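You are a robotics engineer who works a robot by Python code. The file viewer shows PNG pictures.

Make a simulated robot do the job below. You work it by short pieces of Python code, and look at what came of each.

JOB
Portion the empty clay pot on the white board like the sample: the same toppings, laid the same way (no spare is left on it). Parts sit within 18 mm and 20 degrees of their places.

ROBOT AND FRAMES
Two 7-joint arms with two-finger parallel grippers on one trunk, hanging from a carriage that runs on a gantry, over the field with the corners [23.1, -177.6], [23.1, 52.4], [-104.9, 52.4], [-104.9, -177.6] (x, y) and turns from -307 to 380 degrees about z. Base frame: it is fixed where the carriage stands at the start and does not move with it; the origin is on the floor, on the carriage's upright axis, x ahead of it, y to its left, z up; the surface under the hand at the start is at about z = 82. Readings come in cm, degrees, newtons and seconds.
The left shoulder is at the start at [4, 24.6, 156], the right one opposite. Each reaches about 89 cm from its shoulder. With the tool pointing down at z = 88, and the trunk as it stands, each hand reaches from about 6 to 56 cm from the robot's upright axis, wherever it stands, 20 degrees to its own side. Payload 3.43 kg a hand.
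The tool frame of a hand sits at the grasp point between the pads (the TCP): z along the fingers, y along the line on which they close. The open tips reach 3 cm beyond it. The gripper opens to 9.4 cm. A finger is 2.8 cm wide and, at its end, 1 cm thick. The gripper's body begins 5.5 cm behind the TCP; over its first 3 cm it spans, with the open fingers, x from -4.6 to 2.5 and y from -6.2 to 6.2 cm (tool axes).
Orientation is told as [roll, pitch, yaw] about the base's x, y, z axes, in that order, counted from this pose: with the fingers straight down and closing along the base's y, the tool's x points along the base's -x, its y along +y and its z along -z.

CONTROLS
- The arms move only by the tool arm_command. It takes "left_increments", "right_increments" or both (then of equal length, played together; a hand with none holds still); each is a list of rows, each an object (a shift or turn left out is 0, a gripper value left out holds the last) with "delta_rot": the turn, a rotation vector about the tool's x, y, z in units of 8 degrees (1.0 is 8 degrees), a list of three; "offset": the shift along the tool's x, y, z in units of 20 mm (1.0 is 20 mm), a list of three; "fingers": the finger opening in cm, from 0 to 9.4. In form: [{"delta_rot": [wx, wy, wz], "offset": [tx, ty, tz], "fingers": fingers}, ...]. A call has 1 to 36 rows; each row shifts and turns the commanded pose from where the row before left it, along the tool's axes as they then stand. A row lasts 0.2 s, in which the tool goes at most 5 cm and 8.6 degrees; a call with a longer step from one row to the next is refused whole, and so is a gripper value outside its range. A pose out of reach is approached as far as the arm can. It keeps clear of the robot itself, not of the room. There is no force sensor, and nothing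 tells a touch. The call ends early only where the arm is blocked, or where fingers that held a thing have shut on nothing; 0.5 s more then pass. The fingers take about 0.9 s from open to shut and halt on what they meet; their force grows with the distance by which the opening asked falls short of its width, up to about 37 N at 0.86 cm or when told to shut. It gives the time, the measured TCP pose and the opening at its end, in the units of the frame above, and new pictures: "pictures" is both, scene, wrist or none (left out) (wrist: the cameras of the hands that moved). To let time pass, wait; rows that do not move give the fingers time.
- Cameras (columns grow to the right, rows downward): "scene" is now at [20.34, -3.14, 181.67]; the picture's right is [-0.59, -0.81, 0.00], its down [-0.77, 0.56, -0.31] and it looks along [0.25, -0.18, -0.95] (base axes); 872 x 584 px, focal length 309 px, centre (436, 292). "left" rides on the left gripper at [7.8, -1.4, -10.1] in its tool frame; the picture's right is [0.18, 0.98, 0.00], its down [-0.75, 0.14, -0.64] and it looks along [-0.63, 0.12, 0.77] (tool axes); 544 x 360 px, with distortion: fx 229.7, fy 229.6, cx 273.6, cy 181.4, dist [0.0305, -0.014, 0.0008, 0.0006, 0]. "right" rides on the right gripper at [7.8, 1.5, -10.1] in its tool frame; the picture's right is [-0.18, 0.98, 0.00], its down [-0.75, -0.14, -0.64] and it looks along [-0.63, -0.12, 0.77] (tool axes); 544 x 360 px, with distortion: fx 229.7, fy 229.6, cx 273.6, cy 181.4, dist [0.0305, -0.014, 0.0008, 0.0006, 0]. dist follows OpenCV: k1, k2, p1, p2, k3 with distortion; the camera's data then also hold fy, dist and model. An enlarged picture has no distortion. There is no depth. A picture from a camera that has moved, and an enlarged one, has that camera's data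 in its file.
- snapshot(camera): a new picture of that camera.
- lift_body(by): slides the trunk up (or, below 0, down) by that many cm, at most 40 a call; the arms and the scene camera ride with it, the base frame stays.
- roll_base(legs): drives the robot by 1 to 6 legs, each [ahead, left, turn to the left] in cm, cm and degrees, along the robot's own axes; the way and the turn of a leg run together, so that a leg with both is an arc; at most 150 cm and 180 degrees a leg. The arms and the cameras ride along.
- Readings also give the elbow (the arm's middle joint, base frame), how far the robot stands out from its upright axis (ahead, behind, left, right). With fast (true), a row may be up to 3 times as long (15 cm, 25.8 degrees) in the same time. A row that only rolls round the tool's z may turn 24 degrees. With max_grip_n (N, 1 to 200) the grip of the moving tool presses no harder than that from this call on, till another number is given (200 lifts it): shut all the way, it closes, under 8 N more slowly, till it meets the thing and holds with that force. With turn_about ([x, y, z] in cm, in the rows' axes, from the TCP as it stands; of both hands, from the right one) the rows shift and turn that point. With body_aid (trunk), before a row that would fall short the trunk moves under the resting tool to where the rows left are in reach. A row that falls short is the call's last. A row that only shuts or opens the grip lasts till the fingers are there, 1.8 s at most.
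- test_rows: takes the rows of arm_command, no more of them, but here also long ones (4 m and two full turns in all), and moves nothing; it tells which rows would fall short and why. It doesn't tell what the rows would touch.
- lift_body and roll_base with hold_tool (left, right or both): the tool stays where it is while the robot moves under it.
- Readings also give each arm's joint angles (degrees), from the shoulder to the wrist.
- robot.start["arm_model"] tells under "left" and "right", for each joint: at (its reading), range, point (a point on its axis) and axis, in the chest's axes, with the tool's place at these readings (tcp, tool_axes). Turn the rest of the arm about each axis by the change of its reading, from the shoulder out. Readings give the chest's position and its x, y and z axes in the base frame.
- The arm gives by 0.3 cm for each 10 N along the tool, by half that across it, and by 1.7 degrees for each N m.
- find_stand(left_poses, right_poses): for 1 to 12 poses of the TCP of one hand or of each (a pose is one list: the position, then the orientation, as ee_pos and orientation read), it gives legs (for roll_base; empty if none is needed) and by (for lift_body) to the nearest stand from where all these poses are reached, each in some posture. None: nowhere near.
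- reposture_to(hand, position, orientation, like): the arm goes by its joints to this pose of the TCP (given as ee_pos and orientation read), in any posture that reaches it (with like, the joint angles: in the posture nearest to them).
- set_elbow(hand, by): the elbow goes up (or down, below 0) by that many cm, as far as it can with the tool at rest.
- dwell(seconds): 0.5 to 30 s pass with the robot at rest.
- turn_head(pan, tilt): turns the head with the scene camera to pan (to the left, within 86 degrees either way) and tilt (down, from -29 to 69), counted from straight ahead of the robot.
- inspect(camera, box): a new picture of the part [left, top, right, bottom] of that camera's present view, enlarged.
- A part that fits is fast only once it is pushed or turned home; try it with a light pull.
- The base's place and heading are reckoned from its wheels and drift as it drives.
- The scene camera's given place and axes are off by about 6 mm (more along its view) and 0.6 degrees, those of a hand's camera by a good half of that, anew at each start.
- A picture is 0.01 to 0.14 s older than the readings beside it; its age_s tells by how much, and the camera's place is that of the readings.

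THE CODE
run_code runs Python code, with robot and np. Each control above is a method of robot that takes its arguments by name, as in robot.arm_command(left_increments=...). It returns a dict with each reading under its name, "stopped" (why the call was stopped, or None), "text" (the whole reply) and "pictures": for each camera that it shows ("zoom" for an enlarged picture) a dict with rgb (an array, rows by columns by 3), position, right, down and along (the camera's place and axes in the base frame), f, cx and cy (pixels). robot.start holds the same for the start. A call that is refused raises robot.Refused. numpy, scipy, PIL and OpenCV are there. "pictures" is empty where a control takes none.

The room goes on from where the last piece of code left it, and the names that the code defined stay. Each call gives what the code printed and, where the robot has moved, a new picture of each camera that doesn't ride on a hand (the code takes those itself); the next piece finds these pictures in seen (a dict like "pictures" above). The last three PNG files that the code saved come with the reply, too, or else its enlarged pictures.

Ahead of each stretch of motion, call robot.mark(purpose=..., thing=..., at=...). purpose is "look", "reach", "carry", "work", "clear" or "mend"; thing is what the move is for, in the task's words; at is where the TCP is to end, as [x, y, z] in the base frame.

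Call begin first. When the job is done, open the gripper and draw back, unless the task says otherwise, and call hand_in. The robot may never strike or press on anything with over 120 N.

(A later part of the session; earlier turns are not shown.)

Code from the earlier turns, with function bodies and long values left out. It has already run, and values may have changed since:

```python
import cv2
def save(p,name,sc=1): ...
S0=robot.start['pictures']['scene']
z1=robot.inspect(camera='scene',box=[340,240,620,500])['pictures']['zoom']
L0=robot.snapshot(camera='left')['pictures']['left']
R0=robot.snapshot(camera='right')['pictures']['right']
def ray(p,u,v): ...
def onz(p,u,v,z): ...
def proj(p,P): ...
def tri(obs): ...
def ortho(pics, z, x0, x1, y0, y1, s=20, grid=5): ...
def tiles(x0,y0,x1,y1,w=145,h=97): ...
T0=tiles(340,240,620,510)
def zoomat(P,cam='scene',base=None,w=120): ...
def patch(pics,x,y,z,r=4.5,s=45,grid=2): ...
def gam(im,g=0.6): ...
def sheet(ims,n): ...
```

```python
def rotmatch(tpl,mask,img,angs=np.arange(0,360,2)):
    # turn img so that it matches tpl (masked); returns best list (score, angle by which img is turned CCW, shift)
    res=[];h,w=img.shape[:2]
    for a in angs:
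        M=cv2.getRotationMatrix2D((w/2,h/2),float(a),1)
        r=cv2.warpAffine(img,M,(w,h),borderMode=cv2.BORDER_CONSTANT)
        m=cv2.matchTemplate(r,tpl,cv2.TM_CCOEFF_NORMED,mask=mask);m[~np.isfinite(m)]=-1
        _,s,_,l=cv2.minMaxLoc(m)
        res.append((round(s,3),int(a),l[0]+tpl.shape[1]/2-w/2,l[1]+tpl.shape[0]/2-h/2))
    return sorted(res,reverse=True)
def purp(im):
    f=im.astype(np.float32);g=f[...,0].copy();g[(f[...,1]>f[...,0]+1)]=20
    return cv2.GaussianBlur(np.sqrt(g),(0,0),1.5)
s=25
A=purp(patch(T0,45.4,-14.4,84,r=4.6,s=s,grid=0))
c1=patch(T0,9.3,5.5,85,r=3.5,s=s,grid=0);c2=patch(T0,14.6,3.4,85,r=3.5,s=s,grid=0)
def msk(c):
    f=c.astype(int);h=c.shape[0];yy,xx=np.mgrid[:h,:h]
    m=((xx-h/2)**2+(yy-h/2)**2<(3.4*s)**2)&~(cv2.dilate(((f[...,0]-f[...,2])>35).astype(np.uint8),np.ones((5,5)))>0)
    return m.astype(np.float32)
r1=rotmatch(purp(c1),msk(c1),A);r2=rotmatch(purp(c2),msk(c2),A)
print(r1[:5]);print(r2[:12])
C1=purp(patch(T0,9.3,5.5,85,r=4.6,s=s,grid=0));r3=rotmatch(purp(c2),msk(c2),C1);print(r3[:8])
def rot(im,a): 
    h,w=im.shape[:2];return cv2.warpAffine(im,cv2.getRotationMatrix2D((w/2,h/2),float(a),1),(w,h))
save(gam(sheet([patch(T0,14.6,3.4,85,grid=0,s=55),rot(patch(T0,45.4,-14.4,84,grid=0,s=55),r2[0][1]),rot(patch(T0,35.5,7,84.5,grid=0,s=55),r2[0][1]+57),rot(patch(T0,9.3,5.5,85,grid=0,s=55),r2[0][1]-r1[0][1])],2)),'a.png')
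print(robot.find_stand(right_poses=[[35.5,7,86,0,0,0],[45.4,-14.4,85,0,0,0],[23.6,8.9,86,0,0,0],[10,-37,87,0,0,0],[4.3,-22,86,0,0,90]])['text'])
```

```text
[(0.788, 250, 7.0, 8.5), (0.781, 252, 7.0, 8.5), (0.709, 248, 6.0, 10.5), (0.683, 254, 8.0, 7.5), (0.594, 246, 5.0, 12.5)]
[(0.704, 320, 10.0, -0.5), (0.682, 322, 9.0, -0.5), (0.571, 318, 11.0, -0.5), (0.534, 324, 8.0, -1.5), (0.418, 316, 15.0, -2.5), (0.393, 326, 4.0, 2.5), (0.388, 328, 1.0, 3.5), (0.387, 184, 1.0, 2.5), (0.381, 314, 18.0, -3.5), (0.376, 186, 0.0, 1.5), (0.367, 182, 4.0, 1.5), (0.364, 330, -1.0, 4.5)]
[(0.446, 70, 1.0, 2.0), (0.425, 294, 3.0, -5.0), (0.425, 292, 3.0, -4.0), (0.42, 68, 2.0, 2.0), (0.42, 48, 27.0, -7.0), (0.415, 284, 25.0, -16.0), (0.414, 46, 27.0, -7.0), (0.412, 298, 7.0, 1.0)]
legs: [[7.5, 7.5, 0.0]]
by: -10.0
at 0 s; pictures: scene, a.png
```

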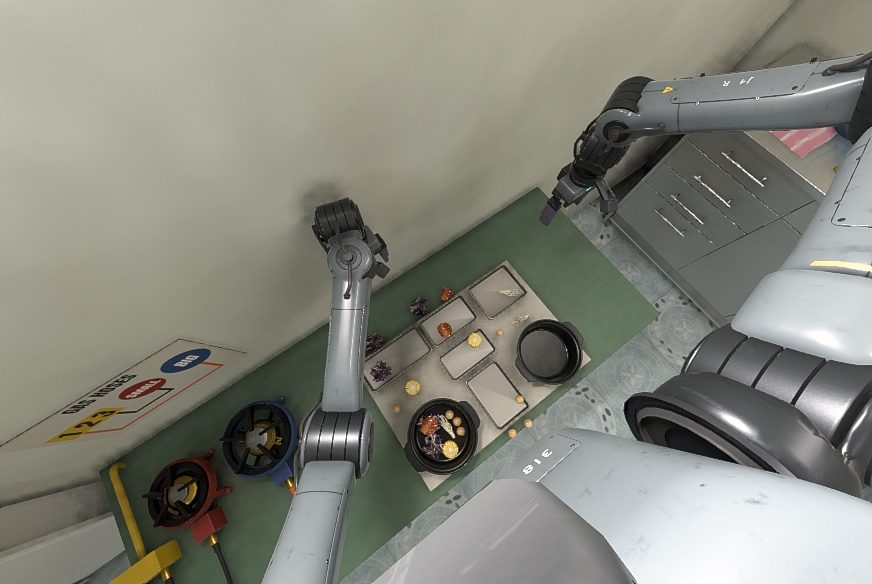

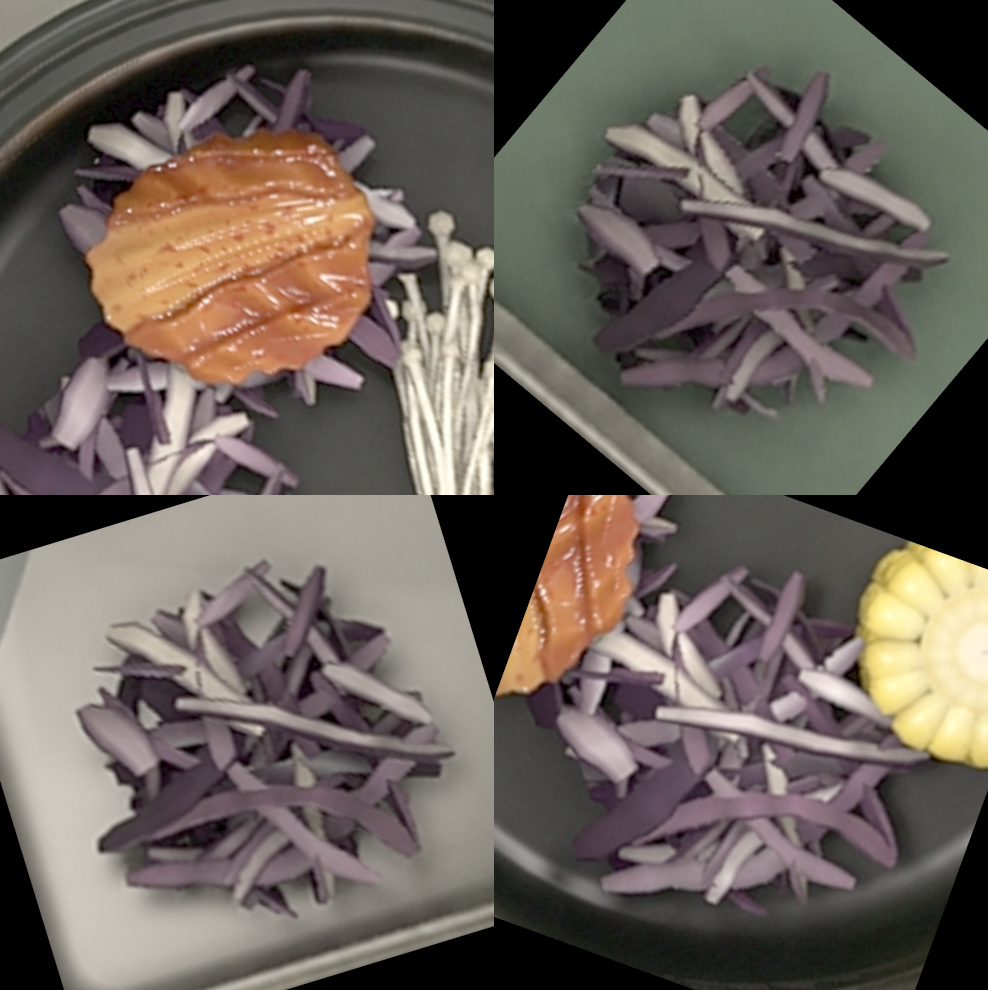

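```python
from scipy.spatial.transform import Rotation as Rot, Slerp
from scipy.optimize import least_squares
RD=np.diag([-1.,1,-1])
def Rof(o): return Rot.from_euler('xyz',o,degrees=True).as_matrix()@RD
def Ryaw(y): return Rof([0,0,y])
def eul(R): return Rot.from_matrix(R@RD).as_euler('xyz',degrees=True)
last=robot.start
def pose(h,r=None):
    r=r or last
    return np.array(r[h+'_ee_pos'],float),Rof(r[h+'_orientation'])
def torows(p,R,seq):
    rows=[]
    for q,Q,f in seq:
        row={'offset':(R.T@(q-p)/2).tolist(),'delta_rot':(Rot.from_matrix(R.T@Q).as_rotvec(degrees=True)/8).tolist()}
        if f is not None: row['fingers']=float(f)
        rows.append(row);p,R=q,Q
    return rows
def test(h,wps):
    p,R=pose(h)
    rows=torows(p,R,[(np.array(w[:3],float),Ryaw(w[3]),None) for w in wps])
    return robot.test_rows(**{h+'_increments':rows})
AM=robot.start['arm_model']
def fk(h,q):
    m=AM[h];R=np.eye(3);t=np.zeros(3);pts=[]
    for i in range(7):
        P=np.array(m['point'][i]);pts.append(R@P+t)
        Ri=Rot.from_rotvec(np.array(m['axis'][i])*np.radians(q[i]-m['at'][i])).as_matrix()
        t=t+R@(P-Ri@P);R=R@Ri
    return R@np.array(m['tcp'])+t,R@np.array(m['tool_axes']).T,np.array(pts)
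def ik(h,p,R,chest,q0,w=0.002):
    rg=np.array(AM[h]['range']);q0=np.clip(q0,rg[:,0]+1,rg[:,1]-1)
    def f(q):
        a,B,_=fk(h,q)
        return np.r_[a+chest-p,Rot.from_matrix(B@R.T).as_rotvec()*30,w*(q-q0)]
    r=least_squares(f,q0,bounds=(rg[:,0],rg[:,1]),max_nfev=60)
    return r.x,np.linalg.norm(r.fun[:6])
for w in [[45.4,-14.4,85.5,0],[35.5,7,86.5,0],[26,1.6,86.5,0],[23.6,8.9,86.5,0],[10,-37,87,0],[4.3,-22,86.5,0],[34,-17,86.5,0]]:
    print(w,test('right',[[w[0],w[1],100,w[3]],w])['text'])
```

```text
[45.4, -14.4, 85.5, 0] right hand would fall short: row 1, 2 (row 1: joint 1, 2 at its end (1 is at the shoulder); short by 27.9 cm and 0.0 degrees; another posture of the arm reaches the last pose; with body_aid the robot looks for a place from which the rows are in reach)
[35.5, 7, 86.5, 0] right hand would fall short: row 1, 2 (row 1: joint 1, 2 at its end (1 is at the shoulder); short by 42.4 cm and 0.0 degrees; another posture of the arm reaches the last pose; with body_aid the robot looks for a place from which the rows are in reach)
[26, 1.6, 86.5, 0] right hand would fall short: row 1, 2 (row 1: joint 1, 2 at its end (1 is at the shoulder); short by 37.7 cm and 0.0 degrees; another posture of the arm reaches the last pose; with body_aid the robot looks for a place from which the rows are in reach)
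[23.6, 8.9, 86.5, 0] right hand would fall short: row 1, 2 (row 1: joint 1, 2 at its end (1 is at the shoulder); short by 44.0 cm and 0.0 degrees; another posture of the arm reaches the last pose; with body_aid the robot looks for a place from which the rows are in reach)
[10, -37, 87, 0] right hand would fall short: row 1 (row 1: joint 1 at its end (1 is at the shoulder); short by 12.3 cm and 0.0 degrees; another posture of the arm reaches the last pose; with body_aid the robot looks for a place from which the rows are in reach)
[4.3, -22, 86.5, 0] right hand would fall short: row 1, 2 (row 1: joint 1 at its end (1 is at the shoulder); short by 25.3 cm and 0.0 degrees; another posture of the arm reaches the last pose; with body_aid the robot looks for a place from which the rows are in reach)
[34, -17, 86.5, 0] right hand would fall short: row 1, 2 (row 1: joint 1, 2 at its end (1 is at the shoulder); short by 23.8 cm and 0.0 degrees; another posture of the arm reaches the last pose; with body_aid the robot looks for a place from which the rows are in reach)
at 0 s; pictures: scene
```

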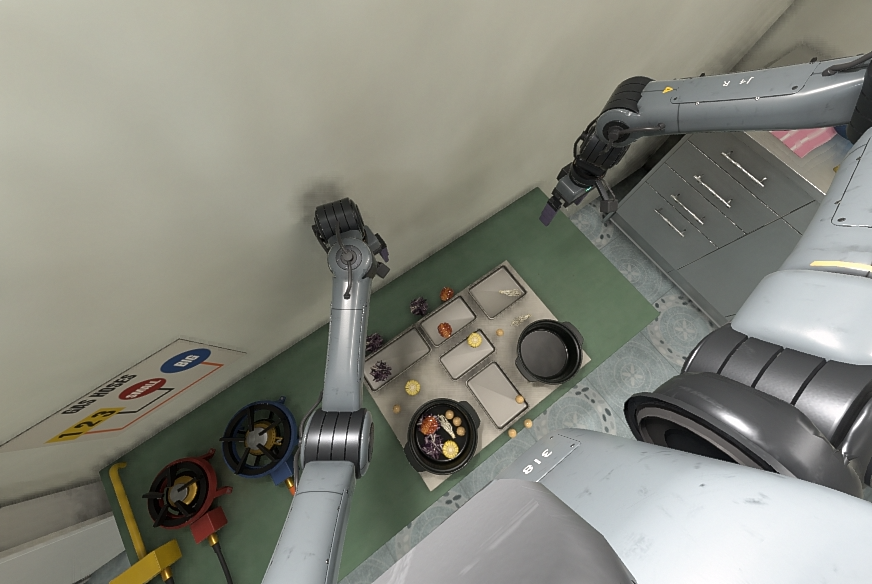

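```python
rg=np.array(AM['right']['range']);mid=rg.mean(1)
def margin(q): return np.minimum(q-rg[:,0],rg[:,1]-q)
W=[[45.4,-14.4,85.5,0],[35.5,7,86.5,0],[35.5,7,99,0],[26,1.6,86.5,0],[23.6,8.9,86.5,0],[23.6,8.9,98,0],[10,-37,87,0],[10,-37,99,0],[4.3,-22,86.5,0],[4.3,-22,98,0],[34,-17,86.5,0],[23,-39,86.5,0]]
for cz in (156,148):
    print(cz)
    for w in W:
        q,e=ik('right',np.array(w[:3]),Ryaw(w[3]),np.array([0,0,cz]),np.array([0,25,-30,60,0,-50,0.]))
        print(w,q.round(),round(e,2),margin(q).min().round(),(fk('right',q)[2][3]+[0,0,cz]).round())
print(fk('right',np.array([0,0,0,90,0,0,0.])))
```

```text
156
[45.4, -14.4, 85.5, 0] [ 15.  -4. -13.  46.   0. -62.  14.] 0.0 19.0 [ 16. -22. 124.]
[35.5, 7, 86.5, 0] [ 11. -19. -35.  41.  17. -60.  23.] 0.0 4.0 [ 13. -12. 126.]
[35.5, 7, 99, 0] [  6.  -9. -47.  76.  21. -86.  26.] 0.0 14.0 [ 10. -17. 123.]
[26, 1.6, 86.5, 0] [ -7.  -6. -42.  68.  23. -65.  20.] 0.0 17.0 [  2. -19. 123.]
[23.6, 8.9, 86.5, 0] [ -5. -14. -48.  57.  29. -62.  22.] 0.0 9.0 [  3. -14. 124.]
[23.6, 8.9, 98, 0] [ -1.  -2. -63.  86.  29. -86.  35.] 0.0 21.0 [  5. -21. 122.]
[10, -37, 87, 0] [-43.  25.   1.  94. -28. -45.  37.] 0.0 23.0 [-15. -39. 132.]
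[10, -37, 99, 0] [-53.  23.  18. 118. -53. -54.  54.] 0.0 13.0 [-19. -39. 135.]
[4.3, -22, 86.5, 0] [-44.  25. -27.  98.   4. -49.  33.] 0.0 22.0 [-16. -37. 131.]
[4.3, -22, 98, 0] [-51.  40. -32. 123.   8. -62.  42.] 0.01 15.0 [-15. -45. 137.]
[34, -17, 86.5, 0] [ -7.   1. -14.  75.   1. -68.  13.] 0.0 24.0 [  3. -25. 122.]
[23, -39, 86.5, 0] [-23.  12.  16.  83. -34. -59.  19.] 0.0 35.0 [ -6. -32. 124.]
148
[45.4, -14.4, 85.5, 0] [  8.  -3. -13.  70.   4. -78.  10.] 0.0 20.0 [ 12. -22. 115.]
[35.5, 7, 86.5, 0] [  6. -12. -43.  66.  22. -78.  23.] 0.0 11.0 [ 10. -16. 116.]
[35.5, 7, 99, 0] [   8.   -5.  -50.   90.   18. -100.   33.] 0.0 15.0 [ 11. -19. 115.]
[26, 1.6, 86.5, 0] [ -7.   2. -51.  87.  25. -81.  25.] 0.0 25.0 [  2. -23. 114.]
[23.6, 8.9, 86.5, 0] [ -3.  -5. -60.  78.  32. -79.  29.] 0.0 18.0 [  4. -19. 114.]
[23.6, 8.9, 98, 0] [   3.    2.  -66.  100.   19. -100.   47.] 0.0 15.0 [  7. -23. 114.]
[10, -37, 87, 0] [-50.  17.  17. 110. -44. -54.  39.] 0.0 16.0 [-19. -35. 125.]
[10, -37, 99, 0] [-62.  41.  21. 132. -64. -48.  85.] 0.0 4.0 [-17. -48. 134.]
[4.3, -22, 86.5, 0] [-50.  34. -29. 116.   7. -58.  38.] 0.01 16.0 [-16. -42. 127.]
[4.3, -22, 98, 0] [-59.  43. -31. 138.  23. -69.  29.] 0.0 6.0 [-17. -46. 132.]
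[34, -17, 86.5, 0] [-12.   2. -14.  93.   6. -81.   8.] 0.0 25.0 [ -0. -25. 114.]
[23, -39, 86.5, 0] [-22.  -8.  35. 101. -31. -77.  -5.] 0.0 15.0 [ -6. -22. 116.]
(array([ 62.24058691, -24.61360223, -37.0073512 ]), array([[-6.66215381e-06,  2.00618228e-04,  1.00000000e+00],
       [ 2.45465629e-04,  1.00000021e+00, -2.00616572e-04],
       [-1.00000021e+00,  2.45464292e-04, -6.57139687e-06]]), array([[  4.        , -17.32      ,   0.        ],
       [  4.        , -24.62      ,   0.        ],
       [  3.99475733, -24.62446751, -10.15866392],
       [  7.12408941, -24.62114956, -33.87603876],
       [ 35.42438103, -24.61288533, -37.00374181],
       [ 43.24058721, -24.61208497, -37.00824763],
       [ 48.74058691, -24.61359391, -37.00726125]]))
at 0 s; pictures: none, as the robot has not moved
```

```python
chest=np.array([0,0,156.])
q0=np.array(robot.start['right_joint angles'])
q1,e=ik('right',np.array([25,-18,104.]),Ryaw(0),chest,np.array([-10,30,-40,90,10,-70,30.]))
print(q1.round(),e)
for t in np.linspace(0,1,11):
    a,B,pts=fk('right',q0+(q1-q0)*t);print((a+chest).round(),eul(B).round(),(pts[3]+chest).round(),(pts[4]+chest).round())
print(test('left',[[33,36,115,0]])['text'])
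print(onz(S0,260,437,92),onz(S0,183,490,92),onz(S0,115,468,90))
```

```text
[-28.  11. -19. 121.  12. -92.  11.] 0.0011645858820936753
[ 38. -54. 117.] [ 0. -0. -0.] [ 15. -56. 161.] [ 37. -53. 144.]
[ 36. -55. 113.] [-1. -7.  4.] [ 10. -58. 158.] [ 33. -55. 140.]
[ 34. -54. 110.] [ -4. -14.   6.] [  6. -58. 154.] [ 28. -55. 136.]
[ 33. -53. 107.] [ -8. -18.   8.] [  2. -58. 150.] [ 24. -54. 132.]
[ 32. -51. 105.] [-12. -21.   8.] [ -1. -56. 145.] [ 21. -51. 128.]
[ 30. -48. 103.] [-15. -22.   7.] [ -4. -54. 141.] [ 18. -47. 125.]
[ 29. -44. 101.] [-16. -20.   5.] [ -7. -50. 137.] [ 17. -43. 123.]
[ 28. -38. 100.] [-16. -17.   3.] [ -8. -46. 133.] [ 16. -37. 121.]
[ 27. -32. 100.] [-13. -12.   0.] [ -9. -41. 129.] [ 16. -31. 120.]
[ 26. -25. 102.] [-8. -6. -1.] [ -9. -36. 127.] [ 16. -25. 121.]
[ 25. -18. 104.] [-0. -0. -0.] [ -9. -30. 125.] [ 17. -19. 123.]
left hand would fall short: row 1 (row 1: the arm would meet the robot's body; short by 32.2 cm and 0.0 degrees; another posture of the arm reaches the last pose; with body_aid the robot looks for a place from which the rows are in reach)
[38.72098704 40.97889905 92.        ] [38.94966291 62.10013856 92.        ] [54.65822881 76.12816706 90.        ]
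at 0 s; pictures: scene
```

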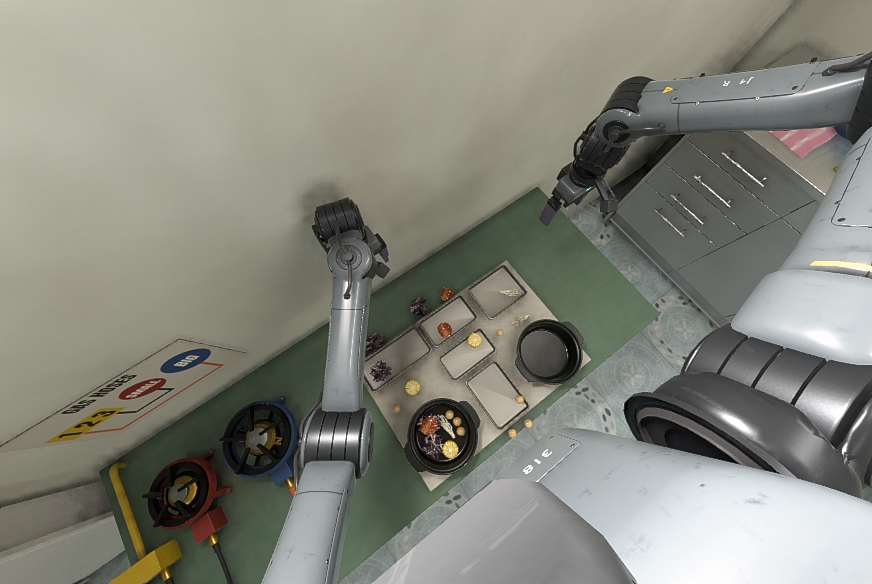

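```python
for w in ([[49,36,115,0]],[[50,15,115,0],[46,38,115,0]],[[47,38,113,0]],[[51,20,115,0],[44,40,115,0]]):
    print(w,test('left',w)['text'])
```

```text
[[49, 36, 115, 0]] left hand would fall short: row 1 (row 1: the arm would meet the robot's body; short by 29.1 cm and 0.0 degrees; another posture of the arm reaches the last pose; with body_aid the robot looks for a place from which the rows are in reach)
[[50, 15, 115, 0], [46, 38, 115, 0]] left hand would fall short: row 1, 2 (row 1: the arm would meet the robot's body; short by 7.2 cm and 0.0 degrees; another posture of the arm reaches the last pose; with body_aid the robot looks for a place from which the rows are in reach)
[[47, 38, 113, 0]] left hand would fall short: row 1 (row 1: the arm would meet the robot's body; short by 30.7 cm and 0.0 degrees; another posture of the arm reaches the last pose; with body_aid the robot looks for a place from which the rows are in reach)
[[51, 20, 115, 0], [44, 40, 115, 0]] left hand would fall short: row 1, 2 (row 1: the arm would meet the robot's body; short by 12.7 cm and 0.0 degrees; another posture of the arm reaches the last pose; with body_aid the robot looks for a place from which the rows are in reach)
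at 0 s; pictures: scene
```

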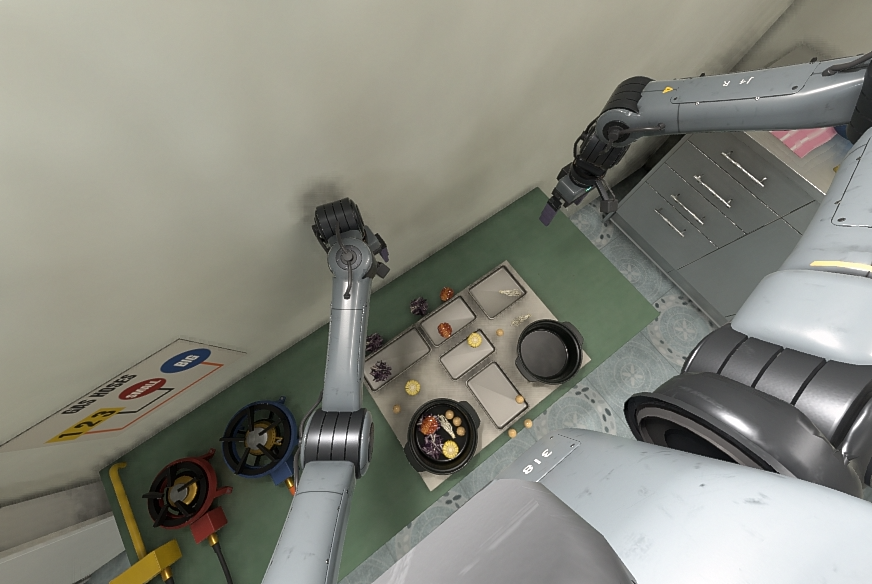

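```python
ql0=np.array(robot.start['left_joint angles'])
ql1,e=ik('left',np.array([34,38,113.]),Ryaw(0),chest,np.array([-5,25,-10,95,0,-85,10.]))
print(ql1.round(),e)
for t in np.linspace(0,1,11):
    a,B,pts=fk('left',ql0+(ql1-ql0)*t);print((a+chest).round(1),eul(B).round(),(pts[3]+chest).round(),(pts[5]+chest).round(1))
```

```text
[  -9.   -1.   21.  120.    7. -111.  -27.] 0.0010666728016754793
[ 53.2  -5.8 115.2] [-0. -0.  0.] [ 23.  13. 130.] [ 53.2  -5.7 134.2]
[ 52.6  -3.  114.4] [-4.  2. -1.] [ 21.  14. 129.] [ 53.2  -1.7 133.3]
[ 52.    0.4 113.5] [-7.  3. -1.] [ 20.  15. 127.] [ 52.9   2.6 132.4]
[ 51.1   4.3 112.6] [-9.  3. -1.] [ 18.  17. 126.] [ 52.1   7.3 131.4]
[ 49.9   8.7 111.8] [-11.   3.  -1.] [ 16.  18. 125.] [ 50.9  12.2 130.5]
[ 48.3  13.4 111.2] [-11.   2.  -0.] [ 14.  19. 124.] [ 49.1  17.1 129.8]
[ 46.3  18.3 110.7] [-11.   2.   0.] [ 11.  20. 123.] [ 46.9  21.9 129.3]
[ 43.8  23.4 110.6] [-9.  1.  1.] [  9.  22. 122.] [ 44.1  26.5 129.3]
[ 40.9  28.5 110.8] [-7.  1.  1.] [  7.  23. 122.] [ 41.   30.8 129.7]
[ 37.6  33.4 111.6] [-4.  0.  1.] [  4.  24. 122.] [ 37.6  34.7 130.6]
[ 34.  38. 113.] [0. 0. 0.] [  2.  25. 122.] [ 34.  38. 132.]
at 0 s; pictures: none, as the robot has not moved
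```

```python
print('wall',onz(L0,272,88,82),onz(R0,300,143,82))
ql1,e=ik('left',np.array([33,38,112.]),Ryaw(0),chest,np.array([-20,25,0,120,30,-95,10.]))
print(ql1.round(),e)
xs=[(fk('left',ql0+(ql1-ql0)*t)[2][5][0],fk('left',ql0+(ql1-ql0)*t)[0][0]) for t in np.linspace(0,1,21)]
print(np.max(xs,0))
assert np.max(xs)<53.3
def show(r,h='right'):
    print('stopped:',r['stopped'],'t',r['t'],r[h+'_ee_pos'],r[h+'_orientation'],'gap',r[h+'_finger_gap'],r[h+'_joint angles'],'elbow',r[h+'_elbow'],'chest',r['chest position'])
robot.mark(purpose='clear',thing='left arm off the topping trays',at=[33,38,112])
last=robot.reposture_to(hand='left',position=[33,38,112],orientation=[0,0,0],like=ql1.tolist())
show(last,'left');print(last['text'])
```

```text
wall [59.24440411 -4.95932264 82.        ] [ 56.82038584 -51.48357156  82.        ]
[ -13.    5.   14.  119.   24. -110.  -35.] 0.0009899715603145576
[53.1713331  53.20297344]
Traceback (most recent call last):
  File "code12", line 10, in <module>
    last=robot.reposture_to(hand='left',position=[33,38,112],orientation=[0,0,0],like=ql1.tolist())
Refused: it found no way there; nothing moved
at 0 s; pictures: scene
```

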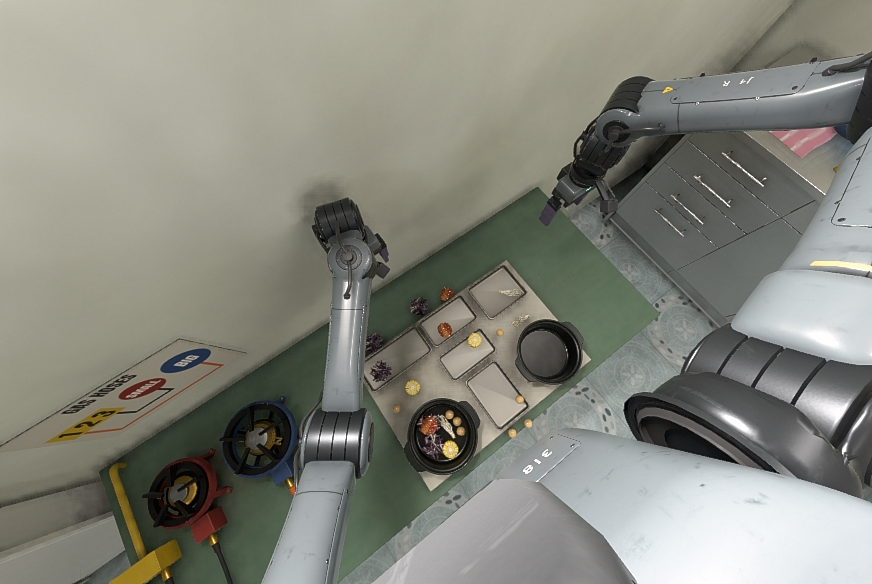

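```python
def test6(h,wps):
    p,R=pose(h)
    rows=torows(p,R,[(np.array(w[:3],float),Rof(w[3:6]),None) for w in wps])
    return robot.test_rows(**{h+'_increments':rows})
import time
t0=time.time()
for w in ([[46,38,115,0,0,60]],[[46,38,115,0,0,-60]],[[46,38,104,0,0,0]],[[46,38,115,25,0,0]],[[46,38,115,-25,0,0]],[[48,38,122,0,0,0]],[[48,38,122,0,0,60]],[[40,0,112,0,0,0]],[[40,-5,112,0,0,0],[33,38,112,0,0,0]]):
    r=test6('left',w);print(w,r['text'])
print(r.keys(),time.time()-t0)
```

```text
[[46, 38, 115, 0, 0, 60]] every row is in reach
[[46, 38, 115, 0, 0, -60]] left hand would fall short: row 1 (row 1: the arm would meet the robot's body; short by 39.3 cm and 54.0 degrees; another posture of the arm reaches the last pose; with body_aid the robot looks for a place from which the rows are in reach)
[[46, 38, 104, 0, 0, 0]] every row is in reach
[[46, 38, 115, 25, 0, 0]] left hand would fall short: row 1 (row 1: the arm would meet the robot's body; short by 14.9 cm and 9.0 degrees; another posture of the arm reaches the last pose; with body_aid the robot looks for a place from which the rows are in reach)
[[46, 38, 115, -25, 0, 0]] left hand would fall short: row 1 (row 1: the arm would meet the robot's body; short by 34.1 cm and 20.0 degrees; another posture of the arm reaches the last pose; with body_aid the robot looks for a place from which the rows are in reach)
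[[48, 38, 122, 0, 0, 0]] left hand would fall short: row 1 (row 1: the arm would meet the robot's body; short by 34.6 cm and 0.0 degrees; another posture of the arm reaches the last pose; with body_aid the robot looks for a place from which the rows are in reach)
[[48, 38, 122, 0, 0, 60]] left hand would fall short: row 1 (row 1: joint 6 at its end (1 is at the shoulder); short by 21.0 cm and 29.0 degrees; another posture of the arm reaches the last pose; with body_aid the robot looks for a place from which the rows are in reach)
[[40, 0, 112, 0, 0, 0]] every row is in reach
[[40, -5, 112, 0, 0, 0], [33, 38, 112, 0, 0, 0]] left hand would fall short: row 2 (row 2: the arm would meet the robot's body; short by 27.5 cm and 0.0 degrees; another posture of the arm reaches the last pose; with body_aid the robot looks for a place from which the rows are in reach)
dict_keys(['stopped', 'text', 'left hand would fall short', 'pictures']) 2.649972677230835
at 0 s; pictures: scene
```

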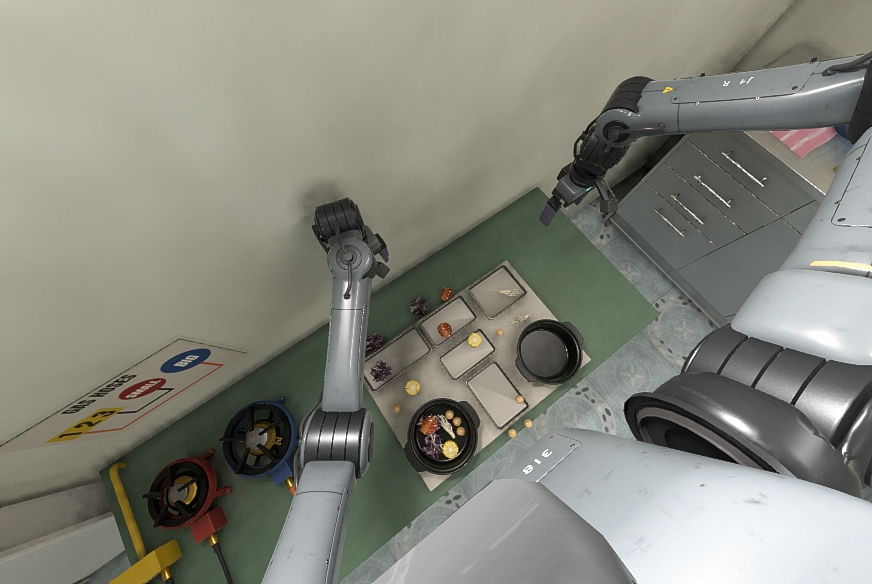

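```python
def plan(h,wps,start=None,wmax=8.0,acc=1.6,f0=None):
    """wps: dicts p, R (opt), f (opt), v (cm a row on the way to it), r (corner radius at it)."""
    p0,R0_=start or pose(h)
    P=[np.array(p0,float)];Rs=[R0_];F=[f0];V=[None];rad=[0]
    for w in wps:
        P.append(np.array(w['p'],float));Rs.append(w.get('R',Rs[-1]));F.append(w.get('f',F[-1]));V.append(w.get('v',4.4));rad.append(w.get('r',4))
    n=len(P)-1;L=[max(np.linalg.norm(P[i+1]-P[i]),1e-6) for i in range(n)]
    S=np.r_[0,np.cumsum(L)];s=np.linspace(0,S[-1],1500)
    seg=np.clip(np.searchsorted(S,s,side='right')-1,0,n-1)
    X=np.stack([np.interp(s,S,[p[k] for p in P]) for k in range(3)],1)
    for i in range(1,n):
        ra=min(rad[i],L[i-1]*(0.95 if i==1 else 0.5));rb=min(rad[i],L[i]*(0.95 if i==n-1 else 0.5))
        if min(ra,rb)<1e-3: continue
        k=(s>S[i]-ra)&(s<S[i]+rb);t=((s[k]-S[i]+ra)/(ra+rb))[:,None]
        a=P[i]+(P[i-1]-P[i])*ra/L[i-1];b=P[i]+(P[i+1]-P[i])*rb/L[i]
        X[k]=(1-t)**2*a+2*t*(1-t)*P[i]+t*t*b
    RR=Slerp(S,Rot.from_matrix(np.array(Rs)));Q=RR(np.clip(s,0,S[-1]))
    dp=np.linalg.norm(np.diff(X,axis=0),axis=1)+1e-9;da=np.degrees((Q[:-1].inv()*Q[1:]).magnitude())+1e-9
    v=np.minimum(np.array(V[1:])[seg[:-1]],wmax*dp/da)
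    v[0]=min(v[0],0.4);v[-1]=min(v[-1],0.2)
    for i in range(1,len(v)): v[i]=min(v[i],np.sqrt(v[i-1]**2+2*acc*dp[i]))
    for i in range(len(v)-2,-1,-1): v[i]=min(v[i],np.sqrt(v[i+1]**2+2*acc*0.7*dp[i]))
    T=np.r_[0,np.cumsum(dp/v)];N=int(np.ceil(T[-1]));sk=np.interp(np.arange(1,N+1)*T[-1]/N,T,s)
    seq=[]
    for x in sk:
        f=None if F[0] is None else float(np.interp(x,S,F))
        seq.append((np.array([np.interp(x,s,X[:,k]) for k in range(3)]),RR(min(x,S[-1])).as_matrix(),f))
    return p0,R0_,seq
LOG=[]
def go(h,wps,pictures=None,dry=False,tail=[],head=[],fing=None,**kw):
    """fing: {row share: opening} sets the opening once on the way"""
    global last
    p0,R_,seq=plan(h,wps);rows=torows(p0,R_,seq)
    for t,f in (fing or {}).items(): rows[min(int(t*len(rows)),len(rows)-1)]['fingers']=f
    rows=list(head)+rows+list(tail)
    t=robot.test_rows(**{h+'_increments':rows})['text']
    if dry or 'every row is in reach' not in t:
        print(len(rows),t)
        if dry:
            for q,Q,f in seq: print(q.round(1),eul(Q).round())
            return
        raise RuntimeError('not in reach')
    a={h+'_increments':rows};a.update(kw)
    if pictures: a['pictures']=pictures
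    last=robot.arm_command(**a);show(last,h);print('rows',len(rows),'aim',seq[-1][0].round(2),eul(seq[-1][1]).round(1))
    return last
robot.mark(purpose='clear',thing='left arm off the topping trays',at=[43,40,112])
go('left',[dict(p=[43,40,112],R=Ryaw(60))])
```

```text
stopped: None t 3.3 [42.97, 39.83, 111.69] [-0.1, 0.0, 59.9] gap 9.41 [4.5, 13.4, 5.0, 100.0, 40.5, -110.2, 15.0] elbow [9.47, 32.5, 123.74] chest [0.01, -0.01, 155.99]
rows 14 aim [ 43.  40. 112.] [ 0.  0. 60.]
at 3 s; pictures: scene
```

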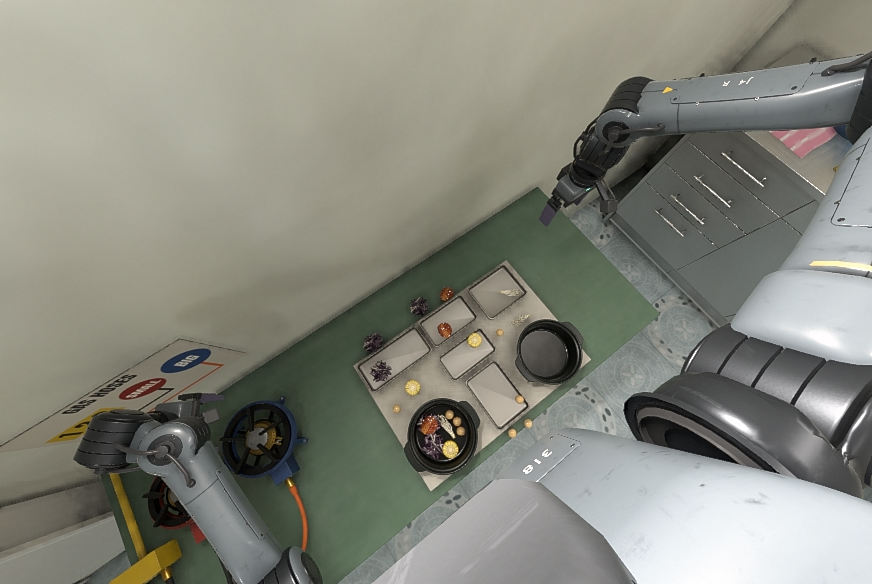

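```python
S1=robot.snapshot(camera='scene')['pictures']['scene']
T1=tiles(340,240,620,510)
print({k:v for k,v in S1.items() if k!='rgb'})
show(last)
q1,e=ik('right',np.array([25,-16,102.]),Ryaw(10),chest,np.array([-15,35,-50,100,10,-70,30.]))
print(q1.round(),e)
print(np.min([fk('right',q0+(q1-q0)*t)[0][2]+156 for t in np.linspace(0,1,21)]))
robot.mark(purpose='reach',thing='red cabbage heap in its tray',at=[35.4,6.9,86.5])
last=robot.reposture_to(hand='right',position=[25,-16,102],orientation=[0,0,10],like=q1.tolist())
show(last)
def wshot():
    r=robot.snapshot(camera='right');p=r['pictures']['right'];p['tcp']=pose('right');return p
R1=wshot();save(R1,'a.png',2.5)
```

```text
{'position': array([ 20.34,  -3.14, 181.72]), 'right': array([-0.5858, -0.8104,  0.    ]), 'down': array([-0.7701,  0.5567, -0.3115]), 'along': array([ 0.2524, -0.1825, -0.9502]), 'f': 309.4, 'cx': 436.0, 'cy': 292.0, 'age_s': 0.048}
stopped: None t 3.3 [37.54, -53.94, 116.79] [-0.1, -0.1, 0.0] gap 9.36 [-51.3, 108.7, 14.7, 98.6, -50.8, 6.2, 111.7] elbow [14.83, -56.52, 161.11] chest [0.01, -0.01, 155.99]
[-26.  11. -22. 117.   7. -89.   8.] 0.0013593629125448624
98.22583649568911
stopped: None t 7.4 [25.07, -15.98, 102.02] [0.0, 0.1, 9.8] gap 9.36 [-26.1, 11.3, -22.0, 117.4, 6.8, -89.2, 8.1] elbow [-8.05, -30.22, 124.77] chest [0.01, 0.0, 155.97]
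at 7 s; pictures: scene, a.png
```

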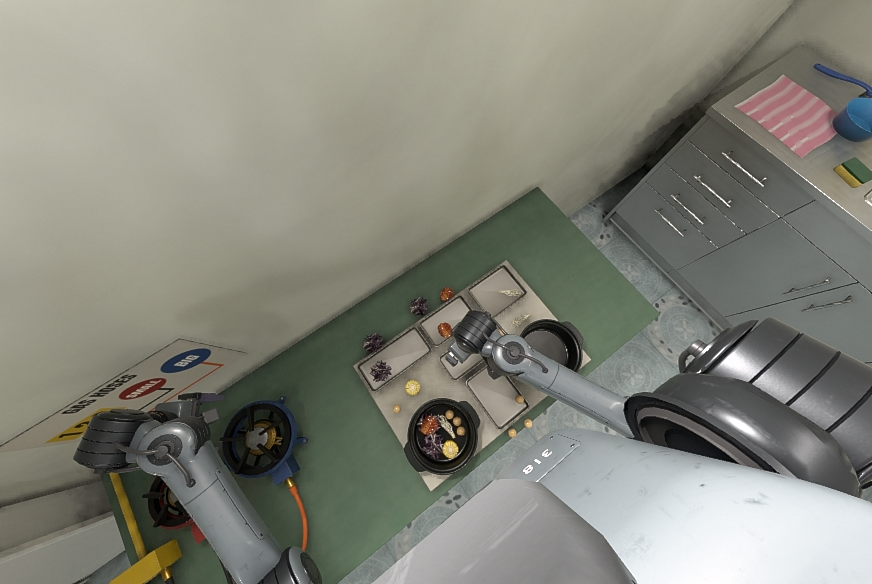

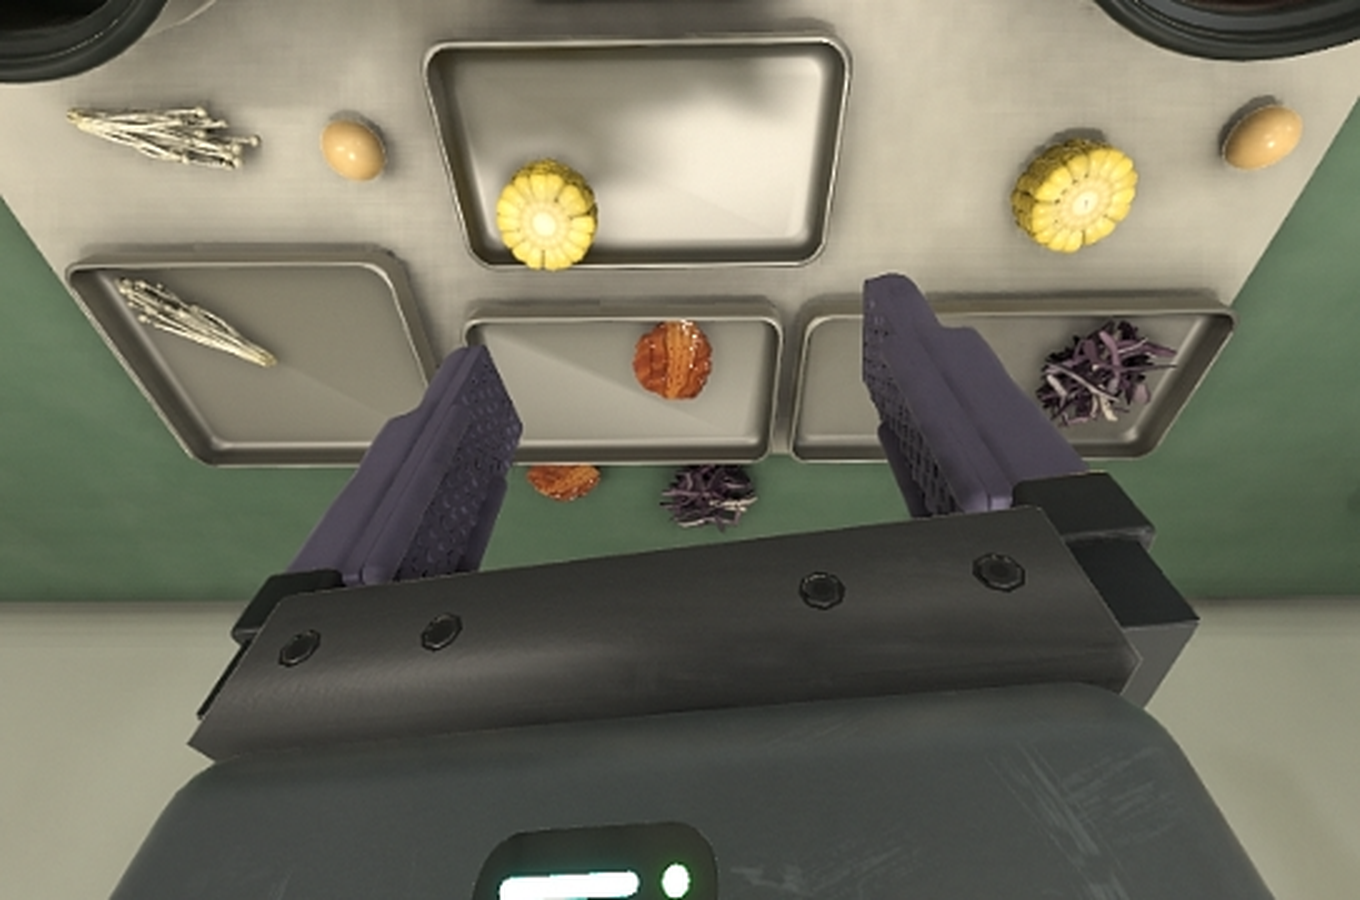

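```python
def wtiles(x0=0,y0=0,x1=544,y1=240,w=150,h=100):
    T=[]
    for a in np.linspace(x0,x1-w,int(np.ceil((x1-x0-w)/(w*0.85)))+1):
        for b in np.linspace(y0,y1-h,int(np.ceil((y1-y0-h)/(h*0.85)))+1):
            T.append(robot.inspect(camera='right',box=[int(a),int(b),int(a)+w,int(b)+h])['pictures']['zoom'])
    return T
def mosaic(T,f,cx,cy,W,H):
    p={k:T[0][k] for k in ('position','right','down','along')};p.update(f=f,cx=cx,cy=cy)
    c,r=np.meshgrid(np.arange(W,dtype=np.float32),np.arange(H,dtype=np.float32))
    out=np.zeros((H,W,3),np.uint8);best=np.full((H,W),-1.0)
    for t in T:
        u=((c-cx)/f*t['f']+t['cx']).astype(np.float32);v=((r-cy)/f*t.get('fy',t['f'])+t['cy']).astype(np.float32);h,w=t['rgb'].shape[:2]
        m=np.minimum(np.minimum(u,w-1-u),np.minimum(v,h-1-v));k=(m>best)&(m>=0)
        out[k]=cv2.remap(t['rgb'],u,v,cv2.INTER_CUBIC)[k];best[k]=m[k]
    p['rgb']=out;return p
def wbig():
    p=mosaic(wtiles(),229.7*3,273.6*3,181.4*3,1632,720);p['tcp']=pose('right');p['gap']=last['right_finger_gap'];return p
W1=wbig();save(W1,'a.png')
SM=mosaic(T1,309.4*5.5,(436-345)*5.5,(292-250)*5.5,1430,1380);save(SM,'b.png')
print({k:v for k,v in W1.items() if k!='rgb'})
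```

```text
{'position': array([ 17.05, -15.81, 112.07]), 'right': array([ 1.530e-02,  9.999e-01, -2.000e-04]), 'down': array([ 0.7678, -0.0116,  0.6405]), 'along': array([ 0.6405, -0.01  , -0.7679]), 'f': 689.0999999999999, 'cx': 820.8000000000001, 'cy': 544.2, 'tcp': (array([ 25.07, -15.98, 102.02]), array([[-9.85406398e-01, -1.70209499e-01, -1.71986036e-03],
       [-1.70209240e-01,  9.85407898e-01, -2.97071467e-04],
       [ 1.74532837e-03,  2.71050543e-20, -9.99998477e-01]])), 'gap': 9.36}
at 7 s; pictures: a.png, b.png
```

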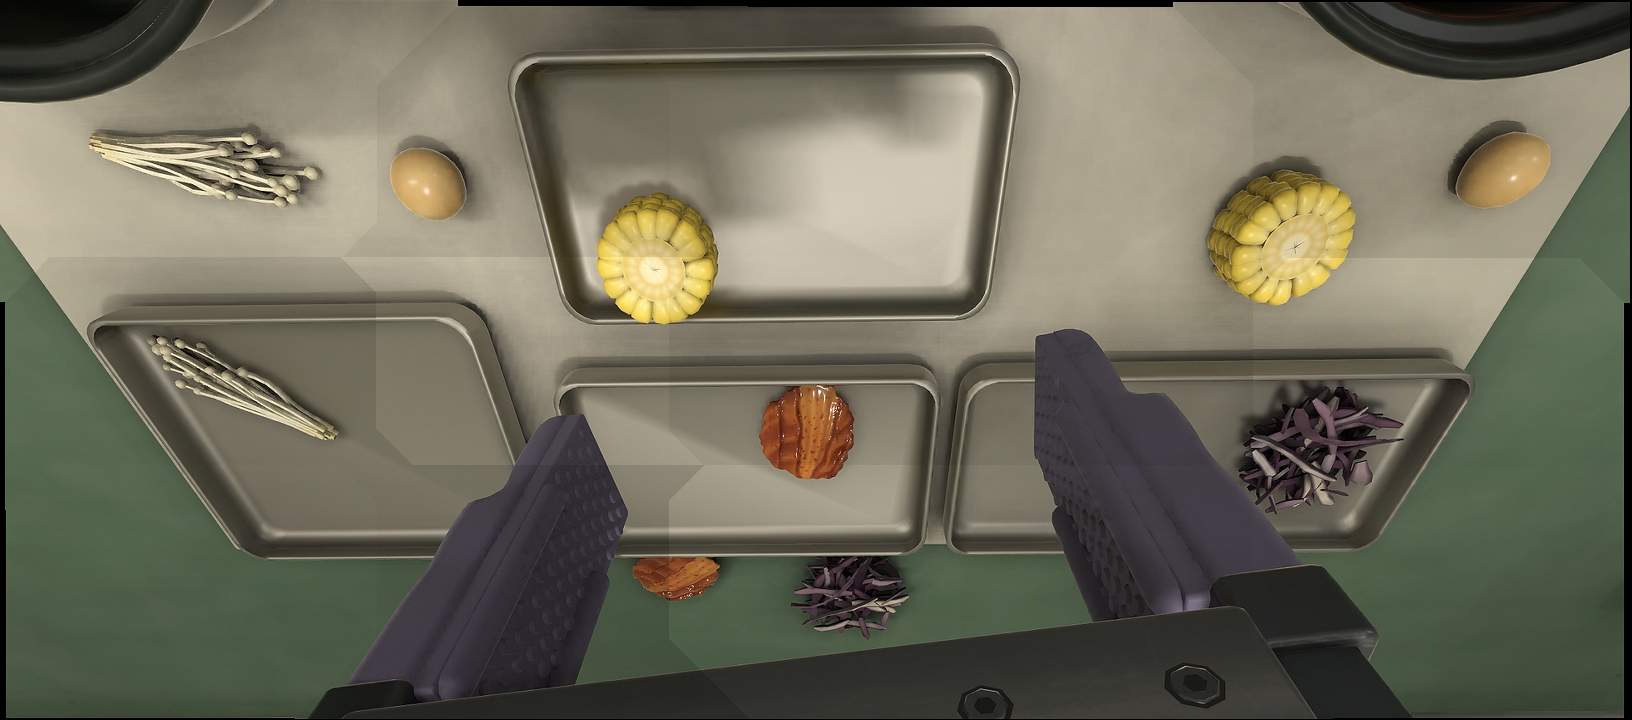

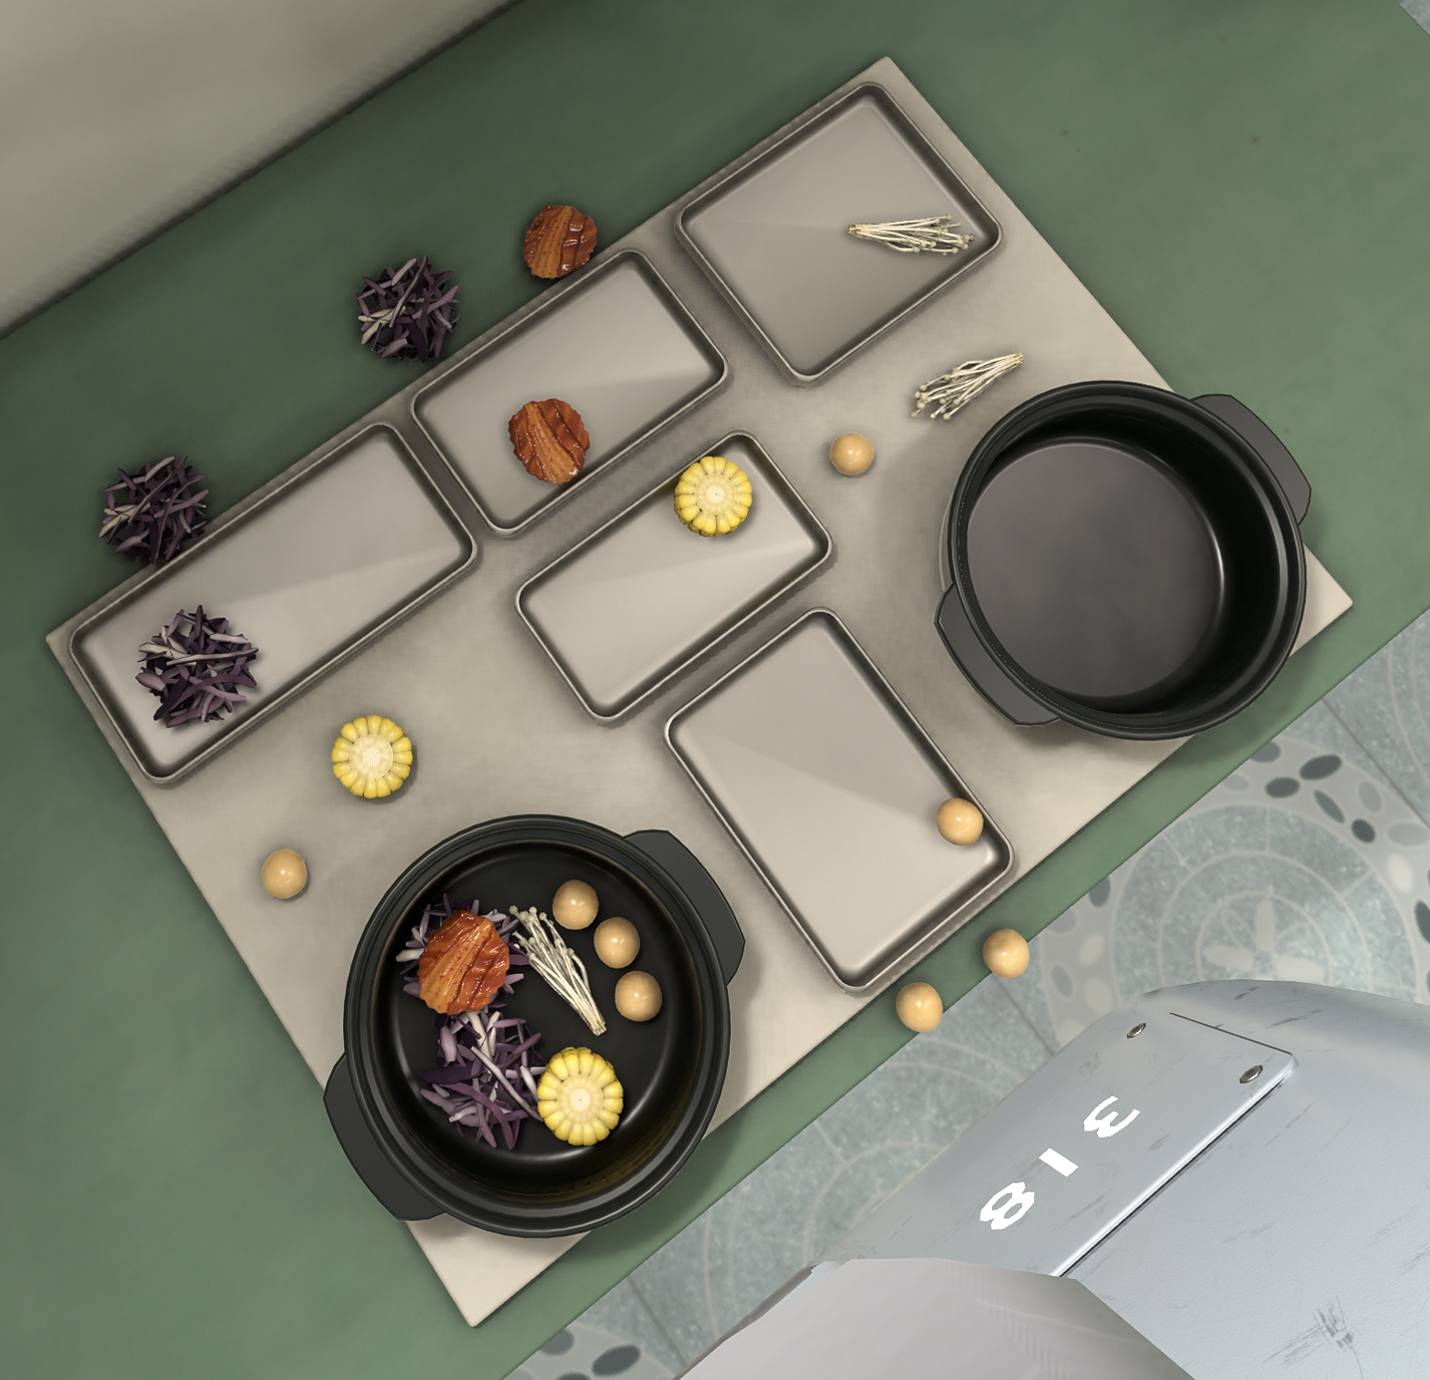

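```python
OBS={'cornT':[('SM',715.5,494),('W1',655,269)],'cornB':[('SM',371.5,757.5),('W1',1296,246)],
'ballR':[('SM',851.5,454),('W1',428.5,184)],'ballL':[('SM',284.5,873.5),('W1',1502.5,170)],
'enokiBroot':[('SM',1022,358),('W1',91,141)],'enokiBtip':[('SM',914,414),('W1',312,172.5)],'enokiTroot':[('SM',850,230),('W1',336,434)],
'kimT':[('SM',549,441),('W1',807,433)],'cabB':[('SM',198,668),('W1',1318,447)],'cabA':[('SM',408,310),('W1',850,592),('R0',517.5,50)],
'corner':[('SM',887,56),('R0',307,68)]}
for k,o in OBS.items():
    X,e=tri([(globals()[n],u,v) for n,u,v in o]);print(k,X.round(2),e)
# finger tip corners as the camera data predict them
p,R=W1['tcp']
for sx in (1,-1):
    for sy in (-1,1): print(sx,sy,proj(W1,p+R@np.array([1.4*sx,4.68*sy,3])).round(1),proj(W1,p+R@np.array([1.4*sx,5.68*sy,3])).round(1))
save(W1['rgb'][380:640,440:700],'a.png',3);save(W1['rgb'][300:560,990:1250],'b.png',3)
```

```text
cornT [ 26.17 -22.62  83.8 ] [0.02, 0.02]
cornB [25.49  1.68 85.22] [0.27, 0.27]
ballR [ 23.26 -30.81  82.99] [0.17, 0.17]
ballL [23.34  8.87 84.04] [0.3, 0.3]
enokiBroot [ 21.69 -42.62  83.16] [0.22, 0.22]
enokiBtip [ 22.93 -35.48  82.42] [0.18, 0.18]
enokiTroot [ 34.05 -39.51  82.99] [0.1, 0.1]
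kimT [ 34.4  -16.8   82.81] [0.04, 0.04]
cabB [34.97  6.98 84.38] [0.45, 0.45]
cabA [ 45.32 -14.48  83.15] [0.43, 0.37, 0.28]
corner [ 41.57 -48.66  83.06] [0.1, 0.1]
1 -1 [592.9 423.7] [549.4 431.2]
1 1 [1036.5  347.1] [1088.2  338.2]
-1 -1 [638.7 524.2] [599.5 530.2]
-1 1 [1035.   463.5] [1080.7  456.5]
at 7 s; pictures: a.png, b.png
```

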